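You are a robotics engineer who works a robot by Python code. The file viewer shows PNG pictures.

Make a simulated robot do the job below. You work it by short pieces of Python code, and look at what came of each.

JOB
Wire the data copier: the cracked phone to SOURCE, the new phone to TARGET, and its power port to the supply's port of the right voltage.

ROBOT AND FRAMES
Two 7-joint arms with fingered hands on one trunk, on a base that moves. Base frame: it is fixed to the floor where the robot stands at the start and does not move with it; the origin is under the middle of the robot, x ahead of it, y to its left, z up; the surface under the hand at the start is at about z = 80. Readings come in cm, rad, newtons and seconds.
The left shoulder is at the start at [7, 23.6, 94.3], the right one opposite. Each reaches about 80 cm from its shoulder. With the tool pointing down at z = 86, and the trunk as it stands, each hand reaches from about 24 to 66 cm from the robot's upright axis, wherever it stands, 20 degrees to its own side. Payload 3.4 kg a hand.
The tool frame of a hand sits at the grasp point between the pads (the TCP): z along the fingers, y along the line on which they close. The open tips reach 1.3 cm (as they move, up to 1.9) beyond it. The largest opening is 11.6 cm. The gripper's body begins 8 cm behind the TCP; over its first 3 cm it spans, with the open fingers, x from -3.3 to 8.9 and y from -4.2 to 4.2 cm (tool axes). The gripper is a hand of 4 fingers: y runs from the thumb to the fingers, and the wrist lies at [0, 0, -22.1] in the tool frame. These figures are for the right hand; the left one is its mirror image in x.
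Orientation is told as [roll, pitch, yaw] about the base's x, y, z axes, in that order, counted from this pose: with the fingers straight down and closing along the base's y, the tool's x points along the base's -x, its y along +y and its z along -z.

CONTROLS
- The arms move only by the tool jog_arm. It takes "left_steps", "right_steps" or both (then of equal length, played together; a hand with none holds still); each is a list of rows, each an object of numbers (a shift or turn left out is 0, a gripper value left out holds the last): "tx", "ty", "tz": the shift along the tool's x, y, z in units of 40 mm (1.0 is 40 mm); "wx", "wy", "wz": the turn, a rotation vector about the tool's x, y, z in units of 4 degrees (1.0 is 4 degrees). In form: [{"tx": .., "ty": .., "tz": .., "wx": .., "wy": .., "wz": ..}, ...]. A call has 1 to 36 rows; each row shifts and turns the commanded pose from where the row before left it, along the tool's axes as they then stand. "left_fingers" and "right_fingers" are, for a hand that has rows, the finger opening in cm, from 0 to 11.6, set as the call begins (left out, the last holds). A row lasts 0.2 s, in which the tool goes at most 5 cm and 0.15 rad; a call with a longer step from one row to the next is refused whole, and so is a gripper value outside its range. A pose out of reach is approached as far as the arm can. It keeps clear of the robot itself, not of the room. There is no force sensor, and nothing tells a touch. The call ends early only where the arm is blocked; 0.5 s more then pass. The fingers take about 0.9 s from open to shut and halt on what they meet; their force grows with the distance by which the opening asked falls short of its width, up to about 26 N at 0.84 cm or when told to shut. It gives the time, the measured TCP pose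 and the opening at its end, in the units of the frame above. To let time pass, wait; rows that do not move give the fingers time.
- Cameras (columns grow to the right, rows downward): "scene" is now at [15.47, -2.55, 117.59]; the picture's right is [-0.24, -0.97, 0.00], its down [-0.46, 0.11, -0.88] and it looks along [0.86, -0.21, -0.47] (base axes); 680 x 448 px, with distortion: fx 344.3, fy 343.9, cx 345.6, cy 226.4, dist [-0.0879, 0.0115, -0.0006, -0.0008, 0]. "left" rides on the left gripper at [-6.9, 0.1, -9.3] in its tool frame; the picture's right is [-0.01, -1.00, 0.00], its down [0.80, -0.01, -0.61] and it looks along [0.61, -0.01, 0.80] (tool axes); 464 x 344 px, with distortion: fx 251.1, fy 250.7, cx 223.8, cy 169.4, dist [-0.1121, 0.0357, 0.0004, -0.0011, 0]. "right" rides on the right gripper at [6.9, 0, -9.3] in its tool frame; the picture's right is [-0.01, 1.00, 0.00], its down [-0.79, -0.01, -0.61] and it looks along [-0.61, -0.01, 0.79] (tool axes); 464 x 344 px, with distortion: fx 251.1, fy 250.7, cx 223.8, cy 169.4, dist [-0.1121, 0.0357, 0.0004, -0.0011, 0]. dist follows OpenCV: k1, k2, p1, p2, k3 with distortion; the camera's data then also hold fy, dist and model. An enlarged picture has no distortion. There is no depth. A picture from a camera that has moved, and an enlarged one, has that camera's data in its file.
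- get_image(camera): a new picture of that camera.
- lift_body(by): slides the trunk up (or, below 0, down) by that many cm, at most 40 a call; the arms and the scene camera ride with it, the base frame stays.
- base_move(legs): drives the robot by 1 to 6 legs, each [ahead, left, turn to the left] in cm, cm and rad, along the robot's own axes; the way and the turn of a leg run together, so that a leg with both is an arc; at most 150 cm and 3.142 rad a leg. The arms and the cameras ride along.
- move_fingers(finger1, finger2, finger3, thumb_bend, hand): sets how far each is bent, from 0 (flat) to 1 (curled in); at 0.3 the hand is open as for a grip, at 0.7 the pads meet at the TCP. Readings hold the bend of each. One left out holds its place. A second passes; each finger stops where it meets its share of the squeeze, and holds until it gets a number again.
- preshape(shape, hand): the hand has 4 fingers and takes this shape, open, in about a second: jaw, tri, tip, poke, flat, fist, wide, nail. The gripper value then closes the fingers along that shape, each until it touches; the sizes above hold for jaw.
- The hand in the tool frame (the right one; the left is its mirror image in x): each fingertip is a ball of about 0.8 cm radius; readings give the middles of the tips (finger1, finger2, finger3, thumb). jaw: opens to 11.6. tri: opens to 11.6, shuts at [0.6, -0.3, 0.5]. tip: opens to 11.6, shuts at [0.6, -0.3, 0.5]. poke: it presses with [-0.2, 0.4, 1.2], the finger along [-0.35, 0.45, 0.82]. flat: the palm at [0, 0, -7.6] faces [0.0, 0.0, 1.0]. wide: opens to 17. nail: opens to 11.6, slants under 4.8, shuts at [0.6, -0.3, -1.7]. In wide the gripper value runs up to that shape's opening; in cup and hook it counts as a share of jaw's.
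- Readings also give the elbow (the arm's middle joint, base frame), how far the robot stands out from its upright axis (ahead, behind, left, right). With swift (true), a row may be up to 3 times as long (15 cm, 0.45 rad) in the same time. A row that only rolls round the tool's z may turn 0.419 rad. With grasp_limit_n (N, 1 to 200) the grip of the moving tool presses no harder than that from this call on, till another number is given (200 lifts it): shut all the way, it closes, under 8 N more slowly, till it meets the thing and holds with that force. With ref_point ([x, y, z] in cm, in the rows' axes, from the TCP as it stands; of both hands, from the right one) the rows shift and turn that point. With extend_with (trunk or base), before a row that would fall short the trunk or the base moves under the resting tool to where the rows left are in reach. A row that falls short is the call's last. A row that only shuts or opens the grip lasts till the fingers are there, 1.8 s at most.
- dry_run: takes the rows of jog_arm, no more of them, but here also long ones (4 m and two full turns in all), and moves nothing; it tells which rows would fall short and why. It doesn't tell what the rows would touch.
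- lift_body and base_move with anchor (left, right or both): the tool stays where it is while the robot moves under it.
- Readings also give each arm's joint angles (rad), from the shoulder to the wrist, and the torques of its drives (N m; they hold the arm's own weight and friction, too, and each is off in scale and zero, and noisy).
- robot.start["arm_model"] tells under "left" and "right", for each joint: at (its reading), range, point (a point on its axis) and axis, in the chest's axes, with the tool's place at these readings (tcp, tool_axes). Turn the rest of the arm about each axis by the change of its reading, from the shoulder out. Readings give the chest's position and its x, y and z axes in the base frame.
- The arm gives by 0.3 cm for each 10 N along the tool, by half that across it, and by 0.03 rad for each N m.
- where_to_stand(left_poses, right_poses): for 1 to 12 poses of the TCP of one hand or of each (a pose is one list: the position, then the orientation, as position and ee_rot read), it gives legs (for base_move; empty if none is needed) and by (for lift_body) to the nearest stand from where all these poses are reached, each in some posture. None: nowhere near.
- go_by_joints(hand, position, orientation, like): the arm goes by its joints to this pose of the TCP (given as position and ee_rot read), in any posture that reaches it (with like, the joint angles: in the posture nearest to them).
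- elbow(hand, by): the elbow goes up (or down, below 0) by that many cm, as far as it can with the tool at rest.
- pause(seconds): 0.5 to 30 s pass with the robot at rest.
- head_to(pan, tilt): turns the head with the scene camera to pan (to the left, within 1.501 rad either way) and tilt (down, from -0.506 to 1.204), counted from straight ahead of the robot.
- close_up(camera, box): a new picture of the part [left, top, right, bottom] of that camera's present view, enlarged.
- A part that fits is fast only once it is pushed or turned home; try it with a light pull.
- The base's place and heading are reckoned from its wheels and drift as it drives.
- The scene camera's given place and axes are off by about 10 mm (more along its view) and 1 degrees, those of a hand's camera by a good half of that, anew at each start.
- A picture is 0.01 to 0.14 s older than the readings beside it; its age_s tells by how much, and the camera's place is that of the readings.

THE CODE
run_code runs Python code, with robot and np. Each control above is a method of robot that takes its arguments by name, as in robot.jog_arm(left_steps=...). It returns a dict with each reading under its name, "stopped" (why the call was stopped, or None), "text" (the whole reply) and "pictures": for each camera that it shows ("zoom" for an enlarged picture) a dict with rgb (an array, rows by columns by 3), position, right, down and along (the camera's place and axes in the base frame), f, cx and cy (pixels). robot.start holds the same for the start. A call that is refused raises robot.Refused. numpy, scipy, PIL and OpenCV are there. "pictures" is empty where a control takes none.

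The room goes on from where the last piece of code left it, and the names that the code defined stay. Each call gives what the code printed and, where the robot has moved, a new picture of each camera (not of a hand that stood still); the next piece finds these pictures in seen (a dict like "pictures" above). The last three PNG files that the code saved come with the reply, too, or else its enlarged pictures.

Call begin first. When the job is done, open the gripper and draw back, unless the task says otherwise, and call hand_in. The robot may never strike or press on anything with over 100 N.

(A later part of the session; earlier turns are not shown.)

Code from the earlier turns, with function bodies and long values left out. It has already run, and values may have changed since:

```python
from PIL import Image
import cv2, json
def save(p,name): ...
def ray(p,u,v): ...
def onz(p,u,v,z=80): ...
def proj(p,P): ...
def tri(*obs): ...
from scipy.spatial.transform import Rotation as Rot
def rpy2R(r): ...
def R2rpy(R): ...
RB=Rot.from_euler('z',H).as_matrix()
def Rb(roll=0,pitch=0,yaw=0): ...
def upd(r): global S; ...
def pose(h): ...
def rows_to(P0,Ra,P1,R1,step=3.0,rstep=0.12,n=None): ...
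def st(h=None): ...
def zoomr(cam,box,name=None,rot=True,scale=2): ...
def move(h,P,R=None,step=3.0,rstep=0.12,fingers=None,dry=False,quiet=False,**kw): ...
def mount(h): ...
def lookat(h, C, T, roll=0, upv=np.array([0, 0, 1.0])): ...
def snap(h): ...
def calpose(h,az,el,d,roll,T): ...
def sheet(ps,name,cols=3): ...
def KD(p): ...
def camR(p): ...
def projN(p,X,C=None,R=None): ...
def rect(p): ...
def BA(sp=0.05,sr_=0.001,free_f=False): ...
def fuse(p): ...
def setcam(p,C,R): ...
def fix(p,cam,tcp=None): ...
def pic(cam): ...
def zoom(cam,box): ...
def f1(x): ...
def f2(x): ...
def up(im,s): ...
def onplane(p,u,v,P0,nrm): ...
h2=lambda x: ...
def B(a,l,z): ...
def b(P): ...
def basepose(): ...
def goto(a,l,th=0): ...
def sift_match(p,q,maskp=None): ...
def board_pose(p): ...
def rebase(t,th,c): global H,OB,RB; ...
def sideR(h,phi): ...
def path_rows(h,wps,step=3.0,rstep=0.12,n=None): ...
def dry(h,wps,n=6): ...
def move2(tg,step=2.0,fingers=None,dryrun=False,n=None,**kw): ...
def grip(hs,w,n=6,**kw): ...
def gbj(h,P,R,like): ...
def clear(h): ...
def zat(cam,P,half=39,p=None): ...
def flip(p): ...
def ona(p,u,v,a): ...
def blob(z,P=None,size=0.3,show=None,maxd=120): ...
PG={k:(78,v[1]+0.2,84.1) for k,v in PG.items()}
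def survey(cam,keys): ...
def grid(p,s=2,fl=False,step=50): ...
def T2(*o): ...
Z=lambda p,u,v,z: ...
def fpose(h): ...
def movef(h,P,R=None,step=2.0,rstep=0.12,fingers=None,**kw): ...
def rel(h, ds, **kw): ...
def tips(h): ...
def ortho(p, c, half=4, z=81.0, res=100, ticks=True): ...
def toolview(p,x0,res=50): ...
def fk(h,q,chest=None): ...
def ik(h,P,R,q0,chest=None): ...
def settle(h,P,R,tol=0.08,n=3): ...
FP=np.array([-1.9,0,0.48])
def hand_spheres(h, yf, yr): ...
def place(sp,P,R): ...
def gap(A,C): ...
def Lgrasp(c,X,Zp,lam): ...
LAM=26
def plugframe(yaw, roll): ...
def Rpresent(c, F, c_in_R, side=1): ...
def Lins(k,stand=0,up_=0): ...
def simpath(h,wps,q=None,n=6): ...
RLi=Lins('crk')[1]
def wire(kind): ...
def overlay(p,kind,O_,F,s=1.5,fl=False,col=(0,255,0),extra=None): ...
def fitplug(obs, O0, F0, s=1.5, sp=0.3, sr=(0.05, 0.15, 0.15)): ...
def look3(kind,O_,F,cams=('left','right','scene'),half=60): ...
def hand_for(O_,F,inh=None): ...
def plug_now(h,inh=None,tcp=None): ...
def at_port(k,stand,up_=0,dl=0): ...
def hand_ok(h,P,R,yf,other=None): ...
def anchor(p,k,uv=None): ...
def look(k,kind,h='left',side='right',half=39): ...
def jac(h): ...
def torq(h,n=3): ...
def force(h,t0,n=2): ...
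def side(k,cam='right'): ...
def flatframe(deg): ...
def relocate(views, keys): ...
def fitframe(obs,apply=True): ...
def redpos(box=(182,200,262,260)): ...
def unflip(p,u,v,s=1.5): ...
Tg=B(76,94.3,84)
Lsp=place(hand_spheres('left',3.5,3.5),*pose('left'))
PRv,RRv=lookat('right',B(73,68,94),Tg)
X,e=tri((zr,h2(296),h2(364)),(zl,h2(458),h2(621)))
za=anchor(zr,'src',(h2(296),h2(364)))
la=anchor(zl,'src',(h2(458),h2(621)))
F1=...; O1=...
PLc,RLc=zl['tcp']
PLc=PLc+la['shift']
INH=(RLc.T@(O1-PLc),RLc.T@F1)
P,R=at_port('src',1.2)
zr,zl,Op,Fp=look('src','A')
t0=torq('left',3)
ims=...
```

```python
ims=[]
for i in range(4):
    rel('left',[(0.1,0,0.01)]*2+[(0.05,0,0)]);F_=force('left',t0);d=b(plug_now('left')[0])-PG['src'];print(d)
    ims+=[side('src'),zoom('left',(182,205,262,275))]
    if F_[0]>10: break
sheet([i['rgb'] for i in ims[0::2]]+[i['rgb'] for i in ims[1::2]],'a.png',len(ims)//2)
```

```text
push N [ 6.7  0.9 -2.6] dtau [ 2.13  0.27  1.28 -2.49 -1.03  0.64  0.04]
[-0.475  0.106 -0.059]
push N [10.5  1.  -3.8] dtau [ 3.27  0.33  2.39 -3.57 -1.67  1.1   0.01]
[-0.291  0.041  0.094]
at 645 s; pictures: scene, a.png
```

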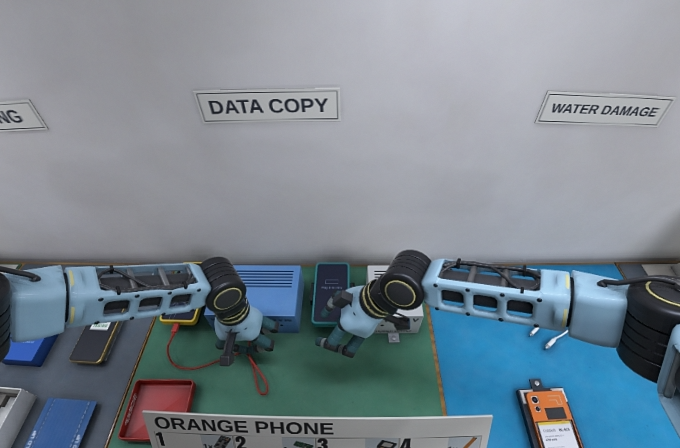

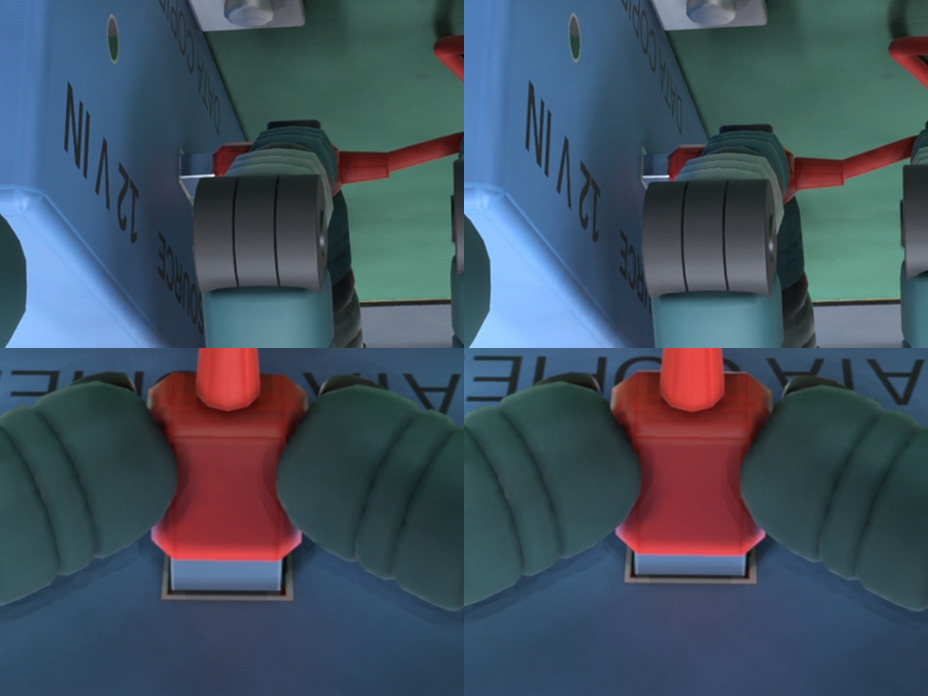

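```python
ims=[]
for i in range(4):
    rel('left',[(0.08,0,-0.005)]*2+[(0.04,0,0)]);F_=force('left',t0);d=b(plug_now('left')[0])-PG['src'];print(d)
    ims+=[side('src'),zoom('left',(182,205,262,275))]
    if F_[0]>15: break
sheet([i['rgb'] for i in ims[0::2]]+[i['rgb'] for i in ims[1::2]],'a.png',len(ims)//2)
```

```text
push N [ 8.2  0.6 -3.4] dtau [ 2.53  0.22  1.62 -2.8  -1.23  0.92 -0.01]
[-0.01   0.027  0.062]
push N [10.4  0.6 -3.2] dtau [ 3.43 -0.07  2.65 -3.53 -1.56  1.14 -0.  ]
[0.134 0.015 0.148]
push N [15.2  0.9 -4. ] dtau [ 4.95  0.35  4.43 -4.83 -2.36  1.71 -0.  ]
[0.236 0.067 0.145]
at 650 s; pictures: scene, left, a.png
```

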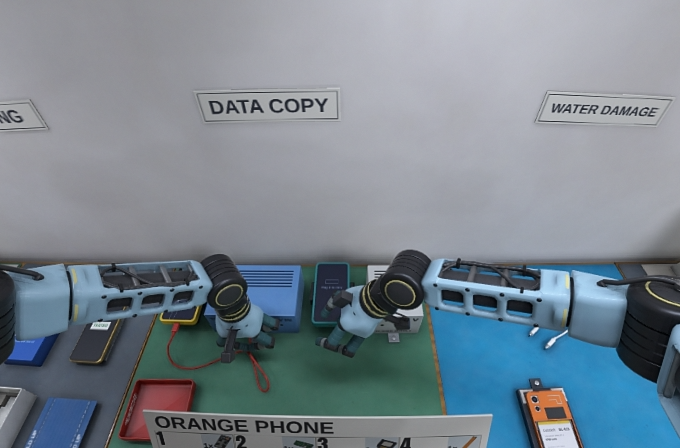

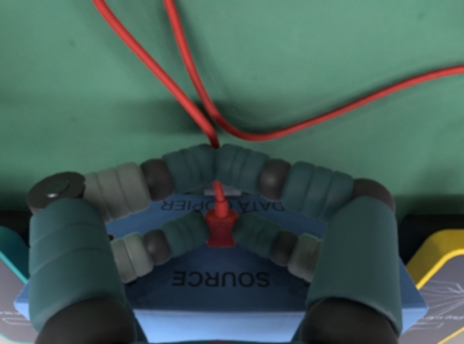

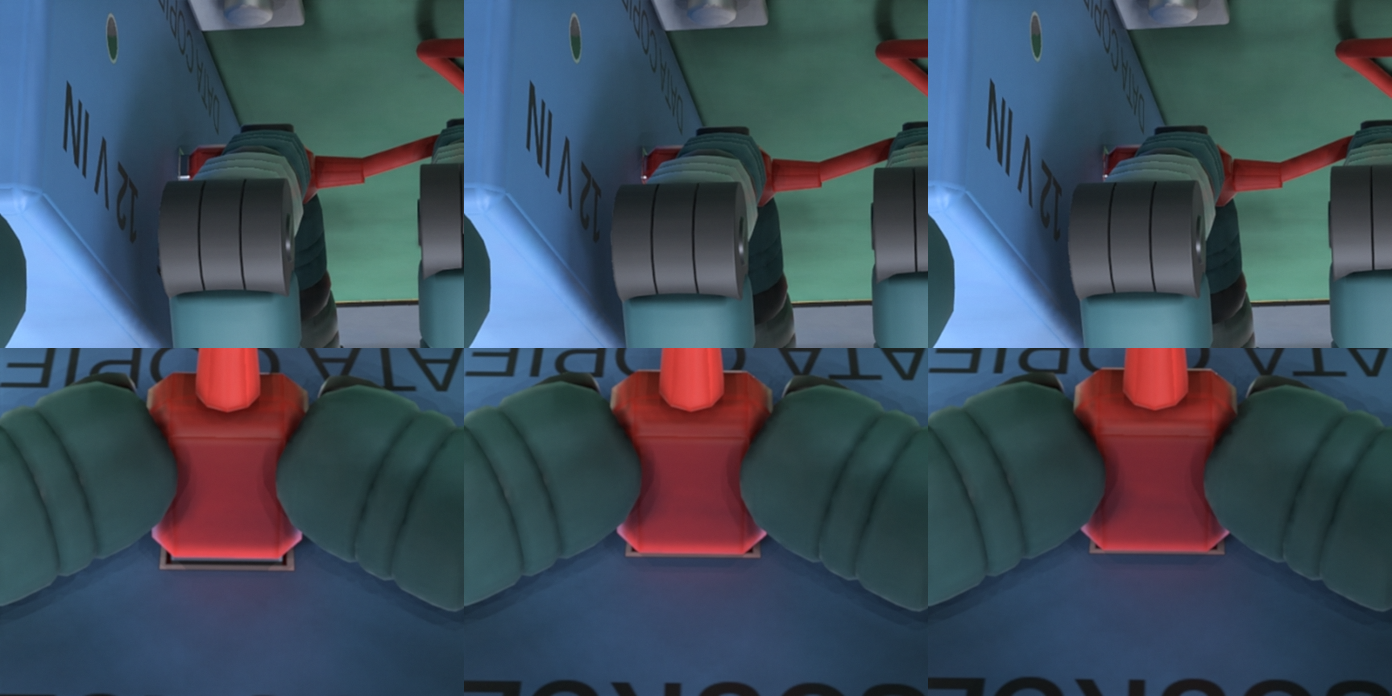

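```python
ims=[]
for d in [0.35,0.2,0.15,0.12]:
    rel('left',[(-d/3,0,0)]*3);F_=force('left',t0);print(b(plug_now('left')[0])-PG['src'])
    ims+=[side('src'),zoom('left',(182,205,262,275))]
    if F_[0]<-3.5: break
sheet([i['rgb'] for i in ims[0::2]]+[i['rgb'] for i in ims[1::2]],'a.png',len(ims)//2)
```

```text
push N [ 7.3  0.9 -1.8] dtau [ 2.77  0.26  1.64 -2.63 -1.08  0.78  0.01]
[0.169 0.052 0.118]
push N [ 4.   0.4 -1.6] dtau [ 1.27 -0.16  0.76 -1.6  -0.57  0.38  0.01]
[0.139 0.052 0.104]
push N [-1.   0.5 -1.1] dtau [-0.94  0.07 -0.62 -0.25  0.23 -0.24 -0.03]
[-0.006  0.038 -0.017]
push N [-4.2  1.1 -0.1] dtau [-1.7   0.5  -1.97  0.4   0.74 -0.68  0.07]
[-0.038  0.04  -0.05 ]
at 657 s; pictures: scene, a.png
```

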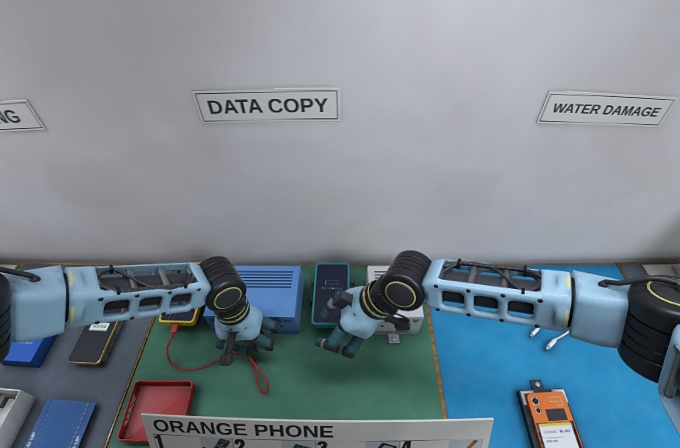

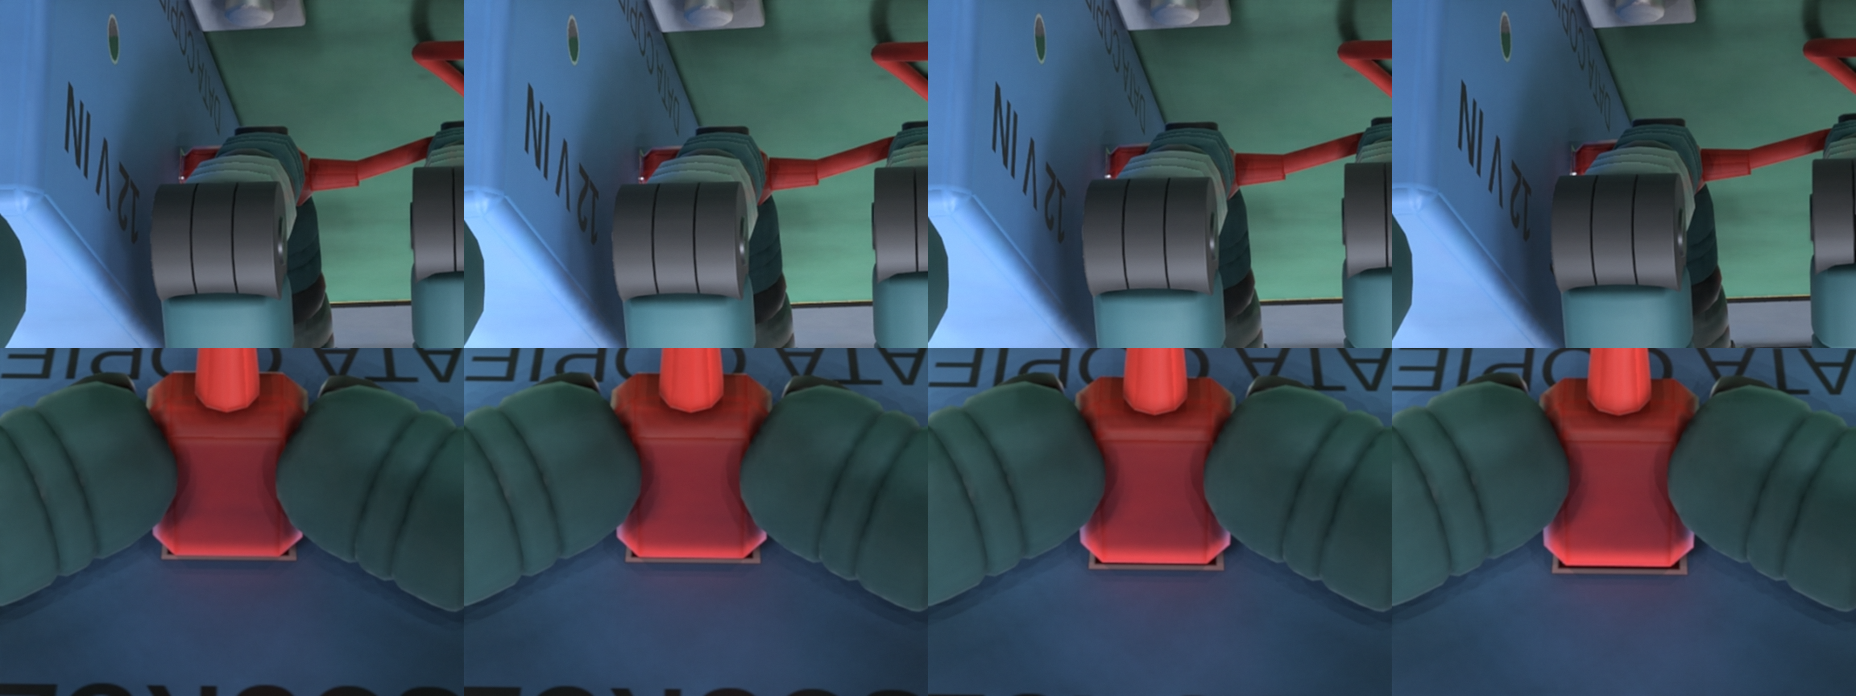

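```python
rel('left',[(0.06,0,0)]*3);force('left',t0)
grip('left',2.7,n=5)
rel('left',[(-0.3,0,0.5)]*4+[(-0.2,0,1.2)]*4)
upd(robot.pause(seconds=0.5))
a1=side('src');a2=zat('left',B(*PG['src'])-RB[:,0]*0.8,half=39)
Op,Fp=B(*PG['src']),RB
sheet([up(a1['rgb'],2),overlay(a2,'A',Op,Fp,s=2)],'a.png',2)
```

```text
push N [-2.8 -0.7  0.7] dtau [-0.75 -0.45 -0.92  0.87  0.61 -0.21  0.02]
left width 2.73 [[-1.95, 2.13, -1.67], [1.87, 2.21, -1.76], [1.98, -2.2, -1.68], [-1.88, -2.2, -1.86]] [0.65, 0.65, 0.64, 0.48]
at 664 s; pictures: scene, left, a.png
```

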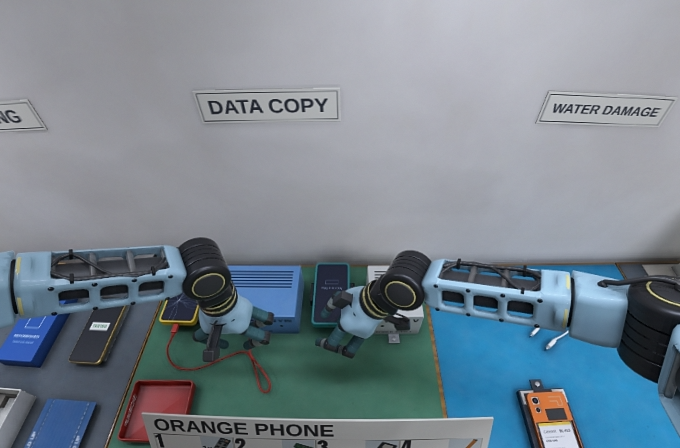

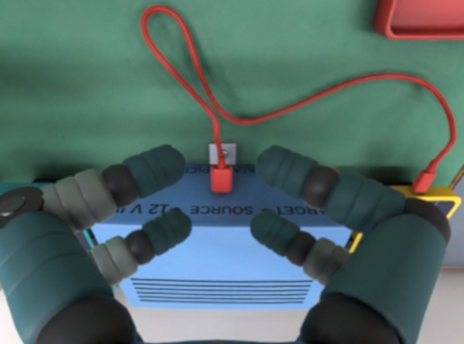

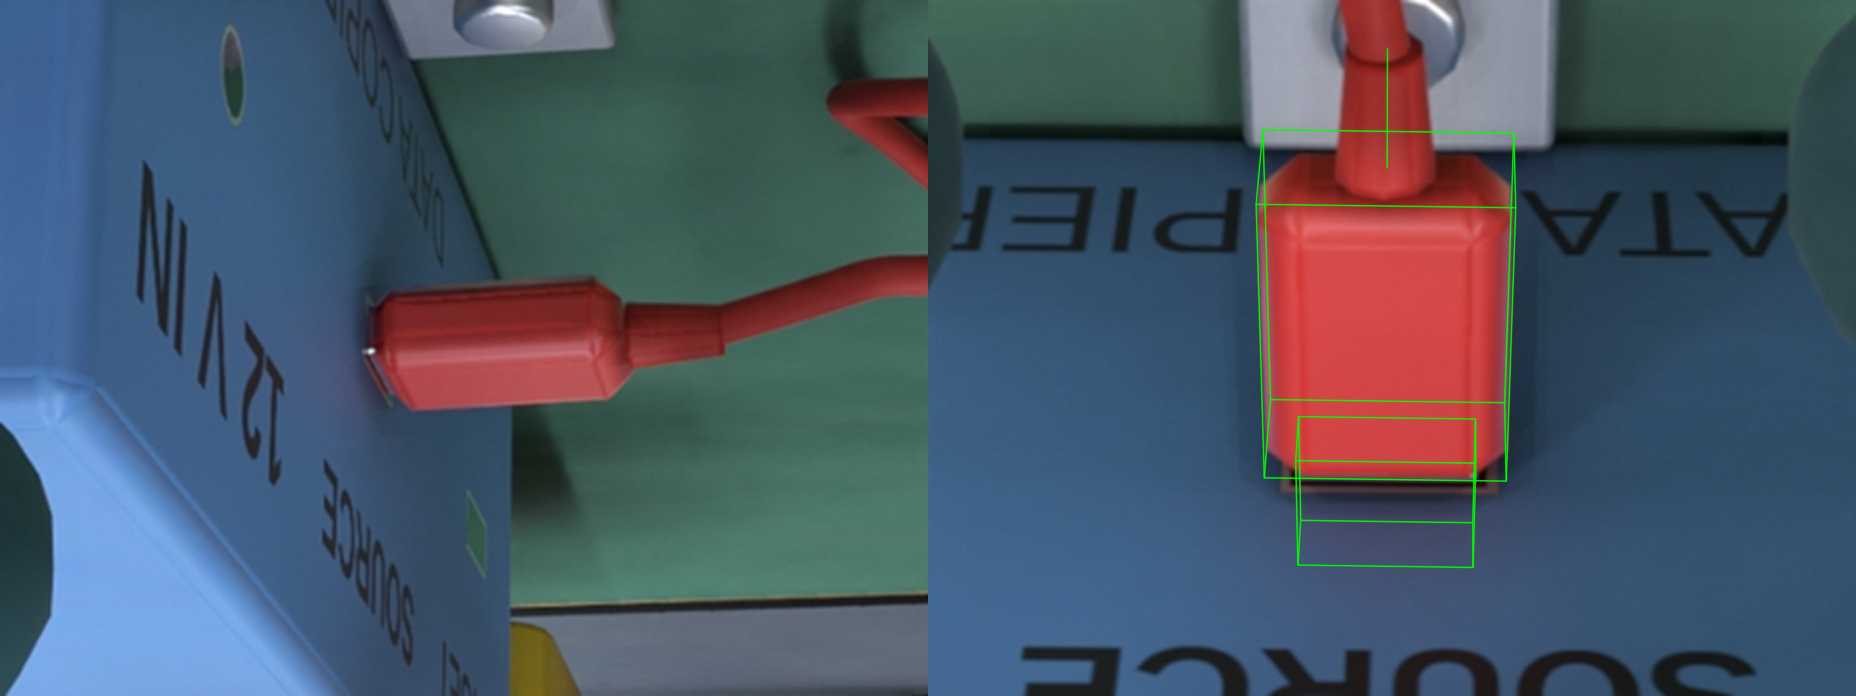

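```python
upd(robot.preshape(shape='jaw',hand='left'));grip('left',2.8,n=6)
F=flatframe(0)
P,R=Lgrasp(B(PG['src'][0]-1.6,PG['src'][1],PG['src'][2]),F[:,0],F[:,2],4)
movef('left',P+[0,0,2],R,step=1);settle('left',P+[0,0,2],R,n=1)
movef('left',P,R,step=0.4);settle('left',P,R,n=2)
t0=torq('left',2)
ims=[side('src')]
grip('left',0,n=6);force('left',t0)
for i in range(5):
    rel('left',[(0.07,0,0)]*3);F_=force('left',t0)
    if F_[0]>13: break
ims.append(side('src'));n_=i+1
rel('left',[(-0.07,0,0)]*(3*n_));force('left',t0)
ims.append(side('src'))
grip('left',2.8,n=5)
rel('left',[(-0.2,0,0.6)]*4+[(-0.2,0,1.2)]*4);upd(robot.pause(seconds=0.5))
ims.append(side('src'))
sheet([up(i['rgb'][100:260,130:370],3) for i in ims],'a.png',2)
```

```text
left width 2.69 [[-1.82, 2.16, 0.52], [1.92, 2.19, 0.5], [1.89, -2.26, 0.49], [-1.91, -2.26, 0.52]] [0.6, 0.6, 0.6, 0.61]
left err [ 0.191 -0.045  0.057] [-0.235  0.131 -0.136]
left err [-0.003  0.009 -0.045] [ 0.178 -0.18   0.238]
left width 0.0 [[-1.95, 0.86, 0.47], [1.91, 1.39, 0.39], [1.82, -1.1, 0.35], [-1.91, -0.67, 0.48]] [0.7, 0.66, 0.68, 0.7]
push N [-0.   0.   1.1] dtau [ 0.36 -0.12  0.36  0.03 -0.02 -0.02  0.  ]
push N [ 5.2  1.  -0.5] dtau [ 2.02  0.36  1.55 -1.78 -0.99  0.31  0.06]
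push N [ 8.2  0.8 -1.8] dtau [ 2.72  0.15  2.36 -2.68 -1.45  0.6   0.06]
push N [15.3  1.2 -4.6] dtau [ 4.74  0.44  3.85 -4.73 -2.69  1.27  0.04]
push N [-0.8  2.3 -0.3] dtau [-0.29  0.88 -1.19 -0.64 -0.02 -0.53  0.08]
left width 2.82 [[-1.92, 2.21, 0.55], [1.87, 2.25, 0.45], [1.87, -2.19, 0.5], [-1.86, -2.19, 0.54]] [0.6, 0.6, 0.6, 0.6]
at 692 s; pictures: scene, left, a.png
```

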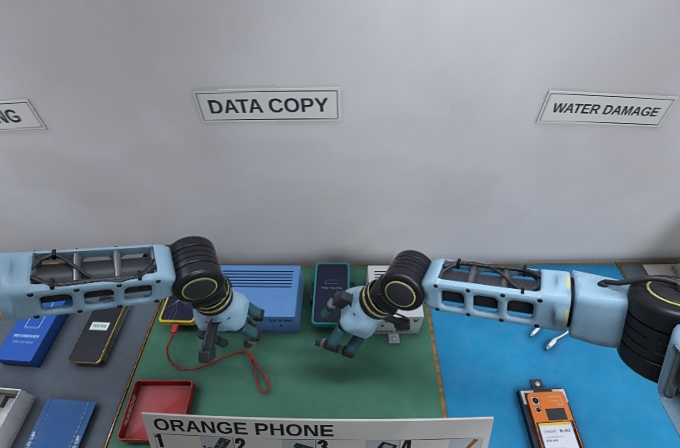

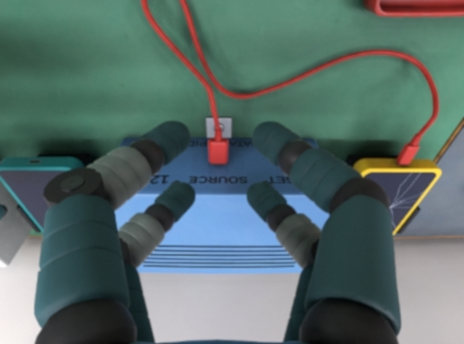

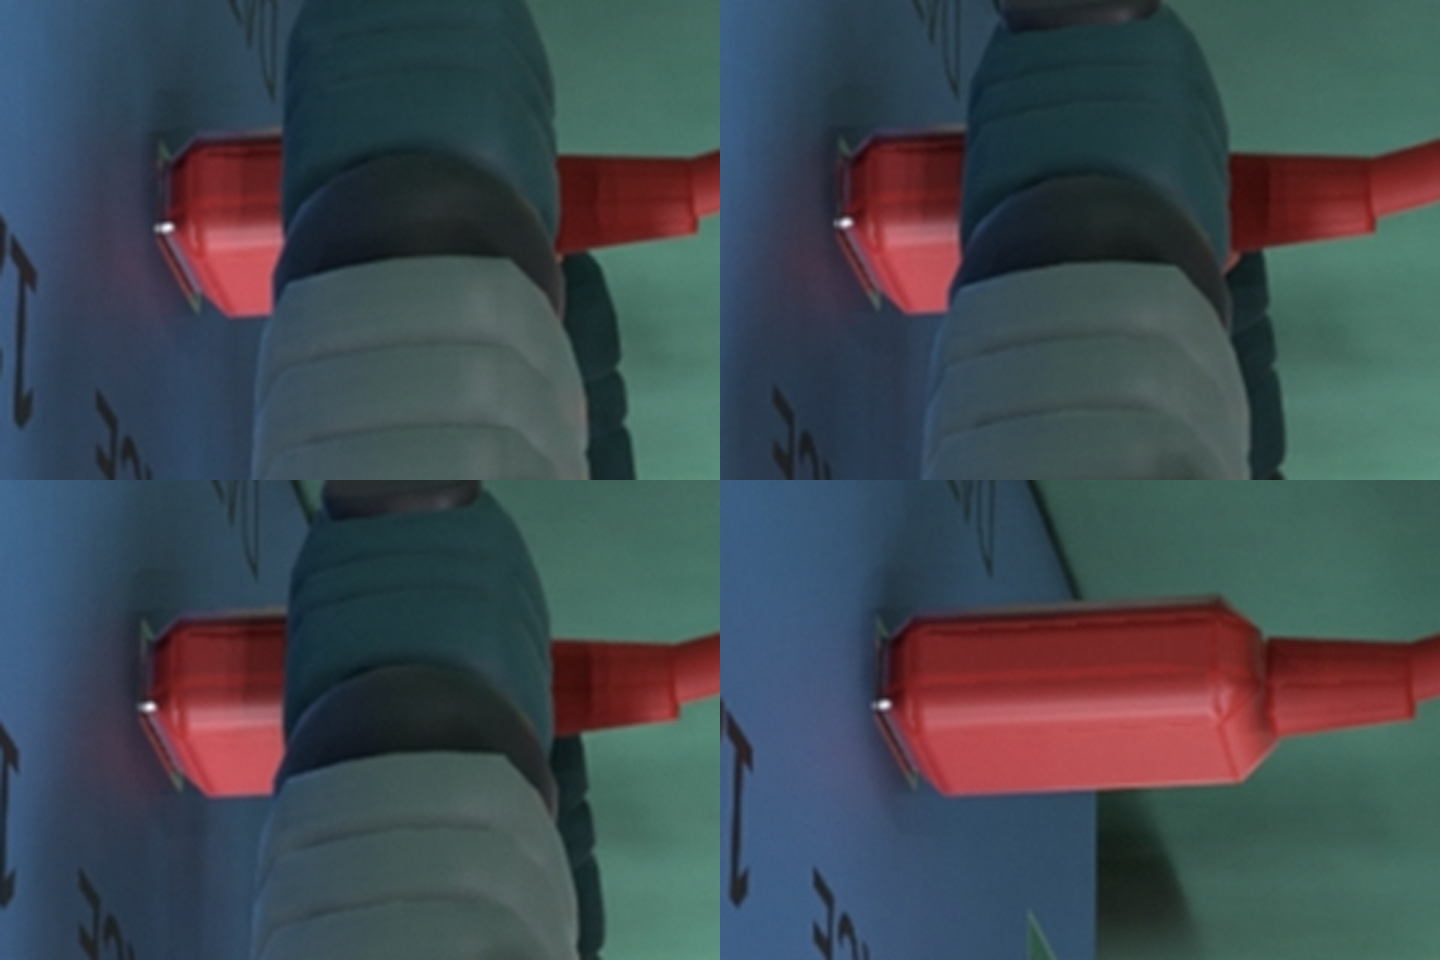

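```python
move('left',B(72,106,112),RLi,step=2)
move('right',B(72,62,102),Rb(0,-10,60),step=2)
move('right',B(72,40,100),Rb(0,0,-45),step=2,fingers=5)
move('right',B(74.5,35,88),Rb(0,0,-45),step=2)
upd(robot.pause(seconds=0.5))
z=zat('right',B(76.5,31.5,81),half=60)
Image.fromarray(ortho(z,(76.5,31.5),4,81.35,res=90)).save('a.png')
st()
```

```text
left bench [ 72.117 105.817 112.03 ] rpy [   0.      25.669 -179.776] w 2.82 q [ 1.784  1.581 -1.705  2.356  1.302 -1.307 -0.761] elbow [ 38.659 124.968 130.34 ]
right bench [74.47  35.105 87.82 ] rpy [ -0.115   0.115 -44.948] w 4.92 q [ 1.203  1.152 -1.721  1.536  1.424 -1.084 -0.347] elbow [ 49.124  26.201 124.87 ]
base [29.102 73.732] 0.008 chest z 130.09 t 704.0
at 704 s; pictures: scene, right, left, a.png
```

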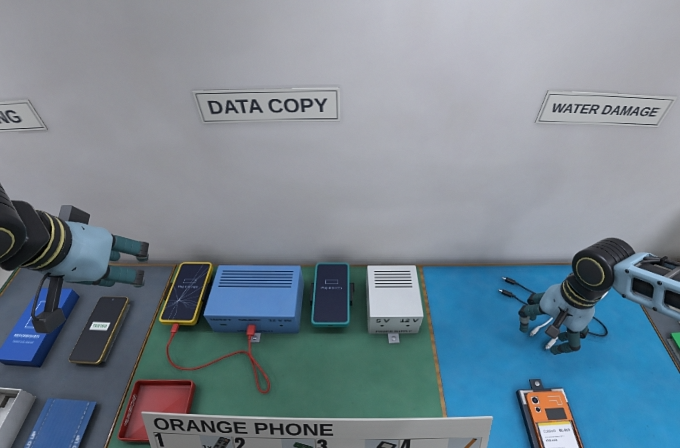

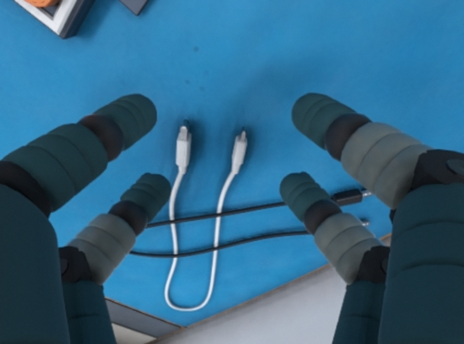

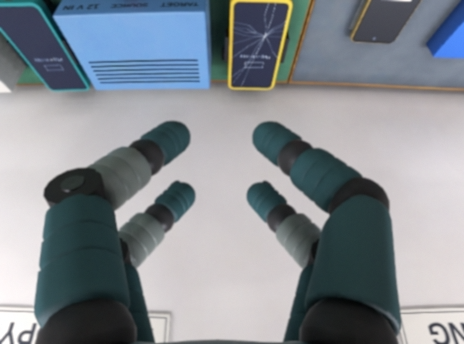

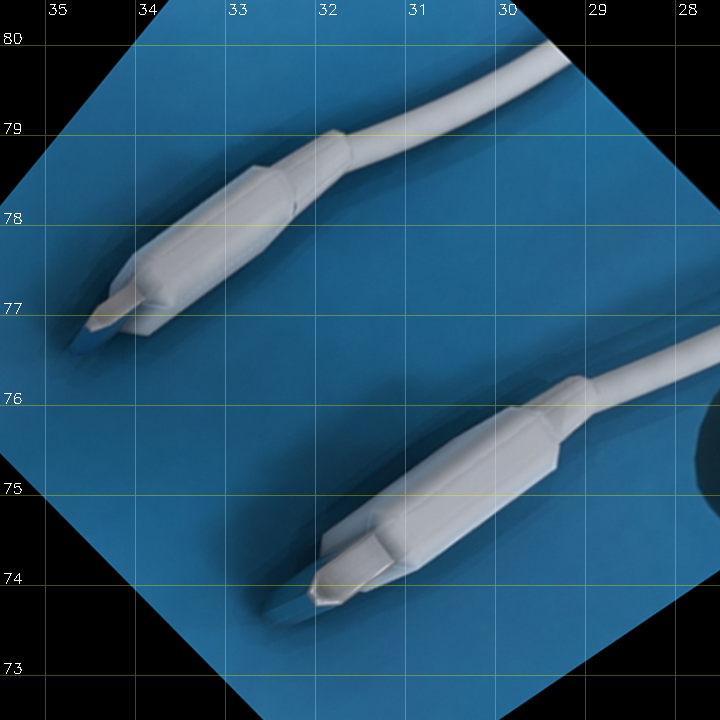

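```python
R=Rb(0,0,-54.3);P=B(77.54,33.47,81.05)-R@FP
movef('right',P+[0,0,2.5],R,step=1,fingers=2.0);settle('right',P+[0,0,2.5],R,n=1)
z=zat('right',B(77.7,33.3,81),half=45)
o1=ortho(z,(77.7,33.3),2.5,81.35,res=100)
movef('right',P+[0,0,0.9],R,step=0.5);settle('right',P+[0,0,0.9],R,n=1)
z=zat('right',B(77.7,33.3,81),half=60)
sheet([o1,up(flip(z),1.4)],'a.png',2)
```

```text
right err [0.041 0.093 0.111] [-0.284 -0.199 -0.104]
right err [ 0.026 -0.048 -0.022] [-0.038  0.03   0.312]
at 709 s; pictures: scene, right, a.png
```

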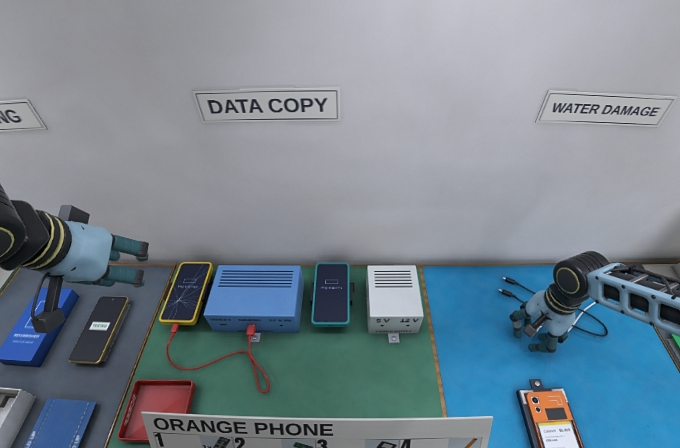

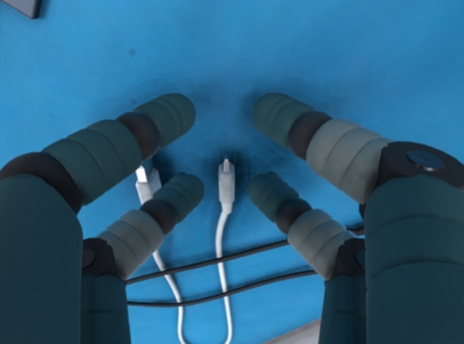

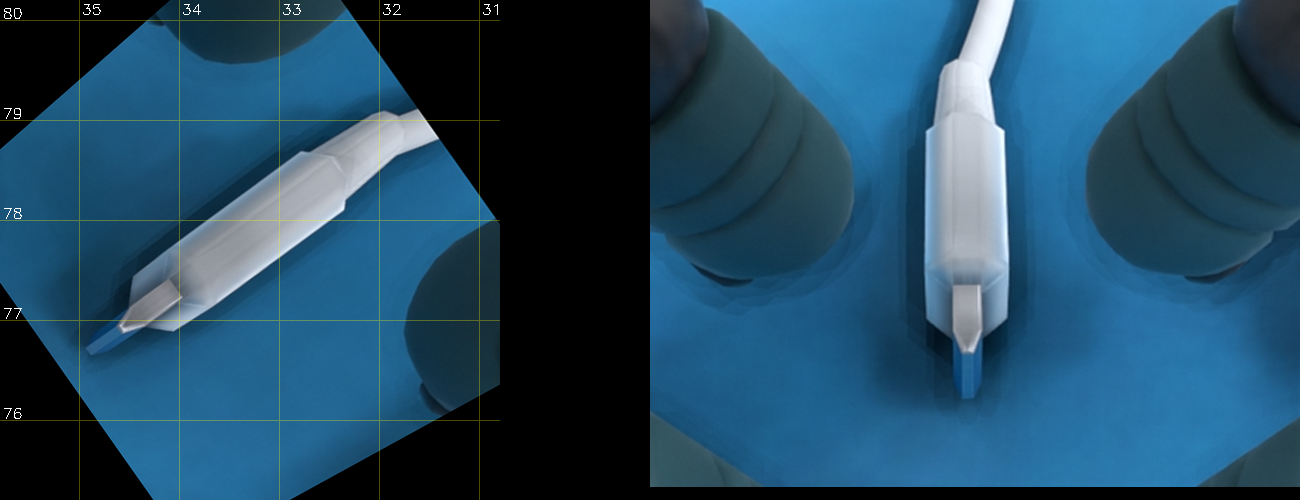

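```python
P=B(77.62,33.55,81.05)-R@FP
movef('right',P,R,step=0.25);settle('right',P,R,n=1)
grip('right',0,n=8,grasp_limit_n=15)
ims=[]
rel('right',[(0,0,0.5)]*6)
ims.append(cv2.resize(flip(zoom('right',[170,140,280,222])),(680,449)))
for P_,R_ in [(B(72,43,87),Rb(0,0,-70)),(B(70.5,56,89),Rb(0,0,-90)),(B(70.5,68,93),Rb(0,0,-110))]:
    move('right',P_,R_,step=1.2,rstep=0.06);ims.append(zoom('scene',[330,215,680,446])['rgb'])
sheet(ims,'a.png',2)
```

```text
right err [-0.056 -0.006  0.108] [ 0.032  0.175 -0.293]
right width 0.0 [[1.88, 0.73, 0.36], [-1.89, 0.78, 0.41], [-1.87, -0.91, 0.44], [1.8, -0.33, 0.45]] [0.71, 0.7, 0.69, 0.7]
at 726 s; pictures: scene, right, a.png
```

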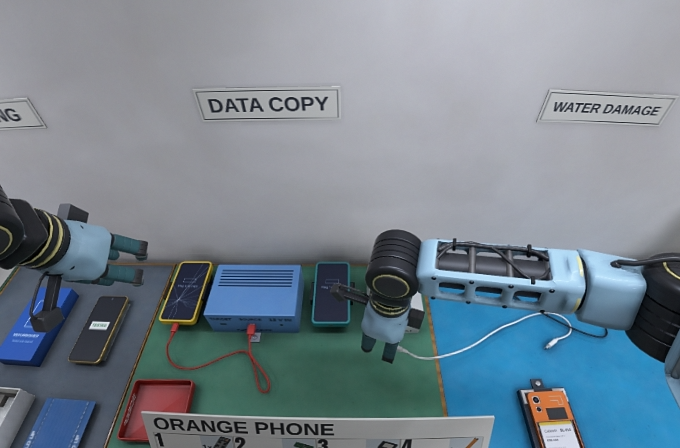

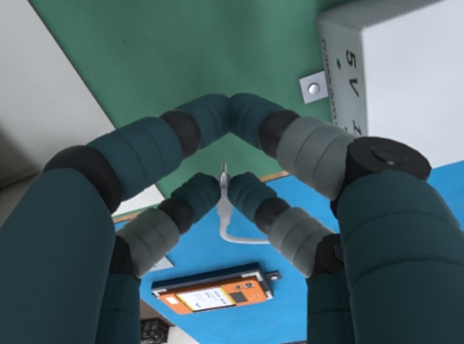

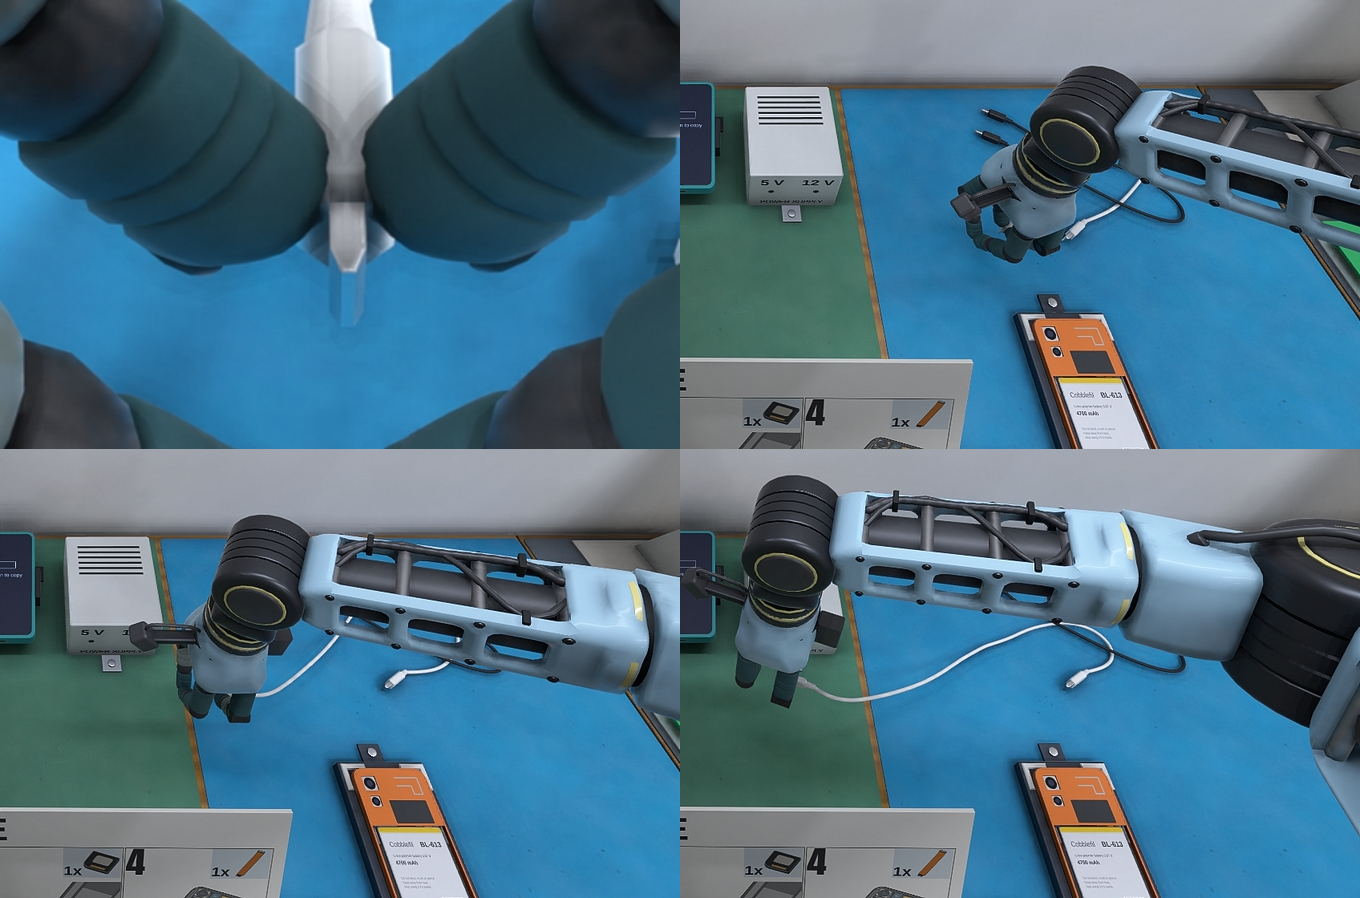

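```python
HC=B(75,74,103);HF=plugframe(0,45)
PRh,RRh=Rpresent(HC,HF,np.array([-2.9,-0.1,0.85]))
PLh,RLh=Lgrasp(HC,HF[:,0],HF[:,2],LAM)
wR=[(B(74,70,101),Rb(-10,0,-160)),(PRh,RRh)];wL=[(PLh-12*RLh[:,2]+[0,0,2],RLh),(PLh-5*RLh[:,2],RLh)]
okR=dry('right',wR);okL=dry('left',wL+[(PLh,RLh)])
if okR:
    for P_,R_ in wR: move('right',P_,R_,step=1.5,rstep=0.08)
    settle('right',PRh,RRh,n=1)
    if dry('left',wL+[(PLh,RLh)]):
        for P_,R_ in wL: move('left',P_,R_,step=1.5,rstep=0.08,fingers=2.4)
        settle('left',*wL[-1],n=1)
PR,RR=fpose('right')
Fp=np.array([RR[:,0],RR[:,2],np.cross(RR[:,0],RR[:,2])]).T
Op=PR+RR@np.array([-1.38,-0.08,0.78])
zl=zat('left',Op-Fp[:,0]*1.2,half=39);zr=zat('right',Op-Fp[:,0]*0.7,half=50)
sheet([overlay(zl,'C',Op,Fp,s=2),overlay(zr,'C',Op,Fp,s=2)],'a.png',2)
st()
```

```text
right every row is in reach
left left hand would fall short: row 5, 6 (row 5: joint 4 at its end (1 is at the shoulder); short by 3.3 cm and 0.105 rad; another posture of the arm reaches the last pose; with extend_with the robot looks for a place from which the rows are in reach)
right err [ 0.013 -0.03   0.077] [ 0.178 -0.124 -0.032]
left left hand would fall short: row 5, 6 (row 5: joint 4 at its end (1 is at the shoulder); short by 3.3 cm and 0.105 rad; another posture of the arm reaches the last pose; with extend_with the robot looks for a place from which the rows are in reach)
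left bench [ 72.099 105.83  112.08 ] rpy [   0.      25.669 -179.833] w 2.82 q [ 1.785  1.583 -1.703  2.358  1.306 -1.311 -0.763] elbow [ 38.276 124.665 129.88 ]
right bench [ 77.949  73.221 103.58 ] rpy [-45.092   0.057 179.938] w 0.0 q [ 0.995  0.658 -1.15   1.656  1.669 -1.049  2.332] elbow [ 56.483  35.633 118.4  ]
base [29.102 73.732] 0.008 chest z 129.99 t 733.0
at 733 s; pictures: scene, right, a.png
```

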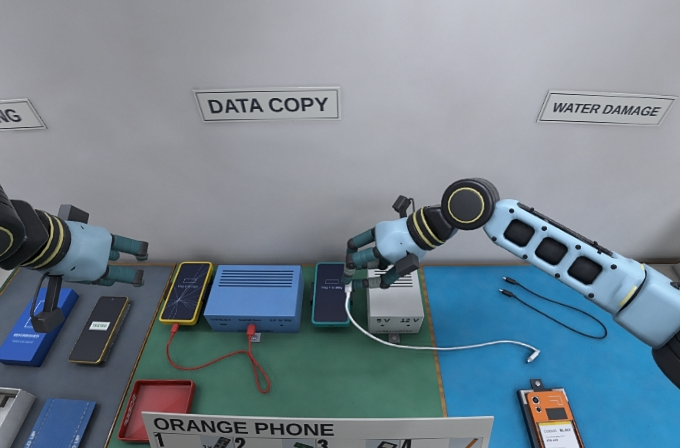

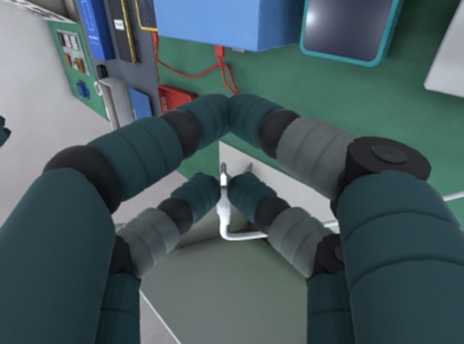

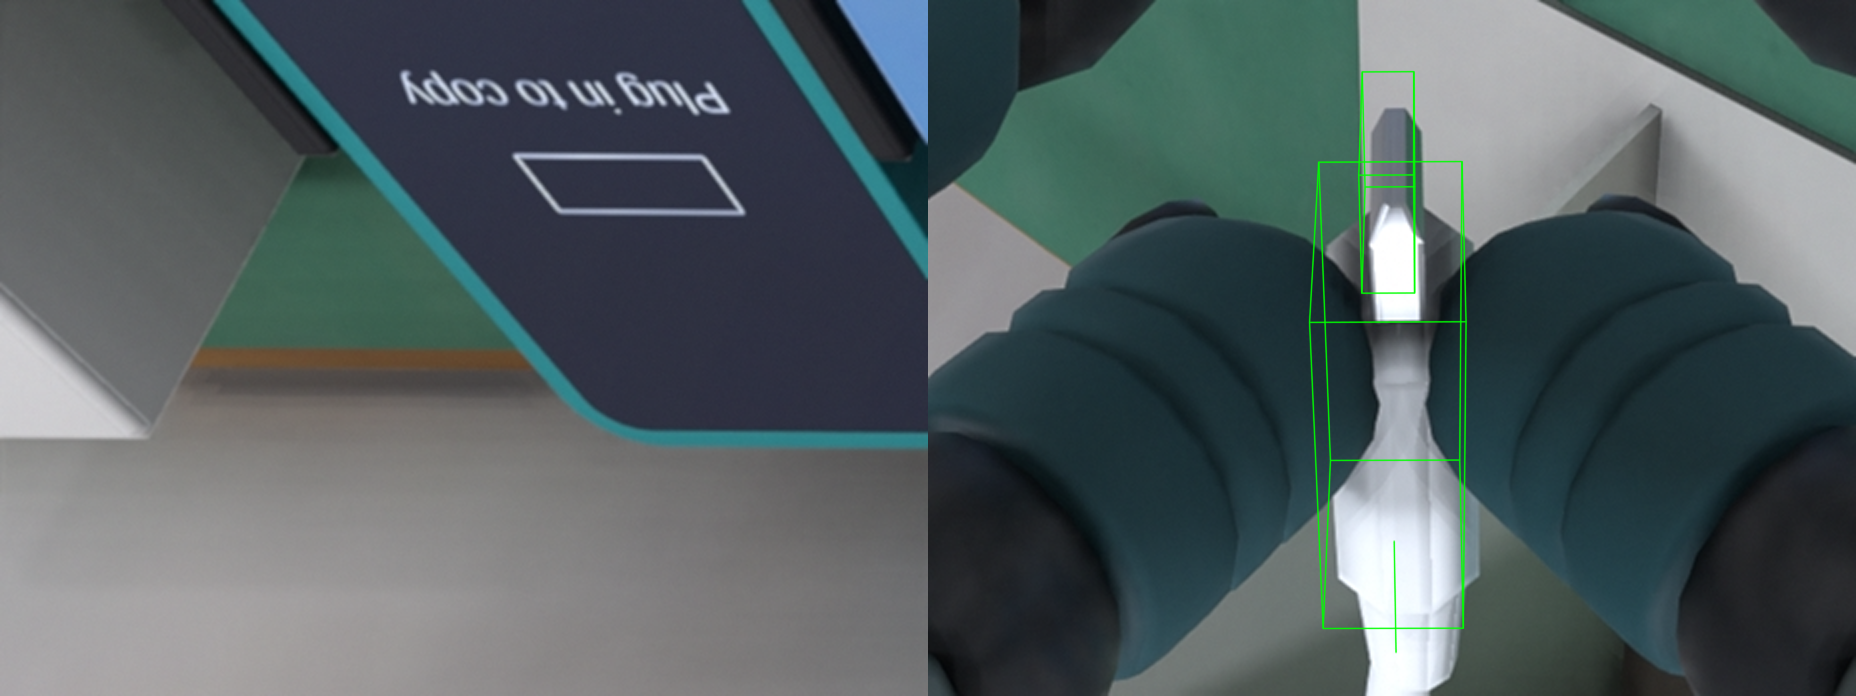

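```python
HC=B(76,72,99)
PRh,RRh=Rpresent(HC,HF,np.array([-2.9,-0.1,0.85]))
PLh,RLh=Lgrasp(HC,HF[:,0],HF[:,2],LAM)
wL=[(B(75,95,106),Lgrasp(HC,*plugframe(0,20)[:,[0,2]].T,LAM)[1]),(PLh-8*RLh[:,2]+RB@[1,3,0],RLh),(PLh-5*RLh[:,2],RLh)]
move('right',PRh,RRh,step=1.2);settle('right',PRh,RRh,n=1)
if dry('left',wL+[(PLh,RLh)]):
    for P_,R_ in wL: move('left',P_,R_,step=1.5,rstep=0.08,fingers=2.4);print(clear('left'))
    settle('left',*wL[-1],n=1)
PR,RR=fpose('right')
Fp=np.array([RR[:,0],RR[:,2],np.cross(RR[:,0],RR[:,2])]).T
Op=PR+RR@np.array([-1.45,-0.04,0.7]);Fp=Fp@Rot.from_euler('z',-6,degrees=True).as_matrix()
zl=zat('left',Op-Fp[:,0]*1.2,half=39);zr=zat('right',Op-Fp[:,0]*0.7,half=50)
sheet([overlay(zl,'C',Op,Fp,s=2),overlay(zr,'C',Op,Fp,s=2)],'a.png',2)
st()
```

```text
right err [-0.025  0.012  0.035] [-0.332  0.01   0.017]
left every row is in reach
18.4
12.8
11.8
left err [-0.049  0.032 -0.004] [ 0.04  -0.23   0.231]
left bench [ 71.833  74.867 101.82 ] rpy [  48.128   18.277 -160.753] w 2.45 q [ 1.173  0.915 -1.681  2.236  0.555 -0.63   0.316] elbow [ 53.173 117.374 122.37 ]
right bench [78.758 71.229 99.49 ] rpy [-44.691  -0.057 179.938] w 0.0 q [ 0.942  0.663 -1.171  1.566  1.693 -1.016  2.199] elbow [ 55.806  35.718 117.42 ]
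base [29.102 73.732] 0.008 chest z 130.18 t 744.0
at 744 s; pictures: scene, right, left, a.png
```

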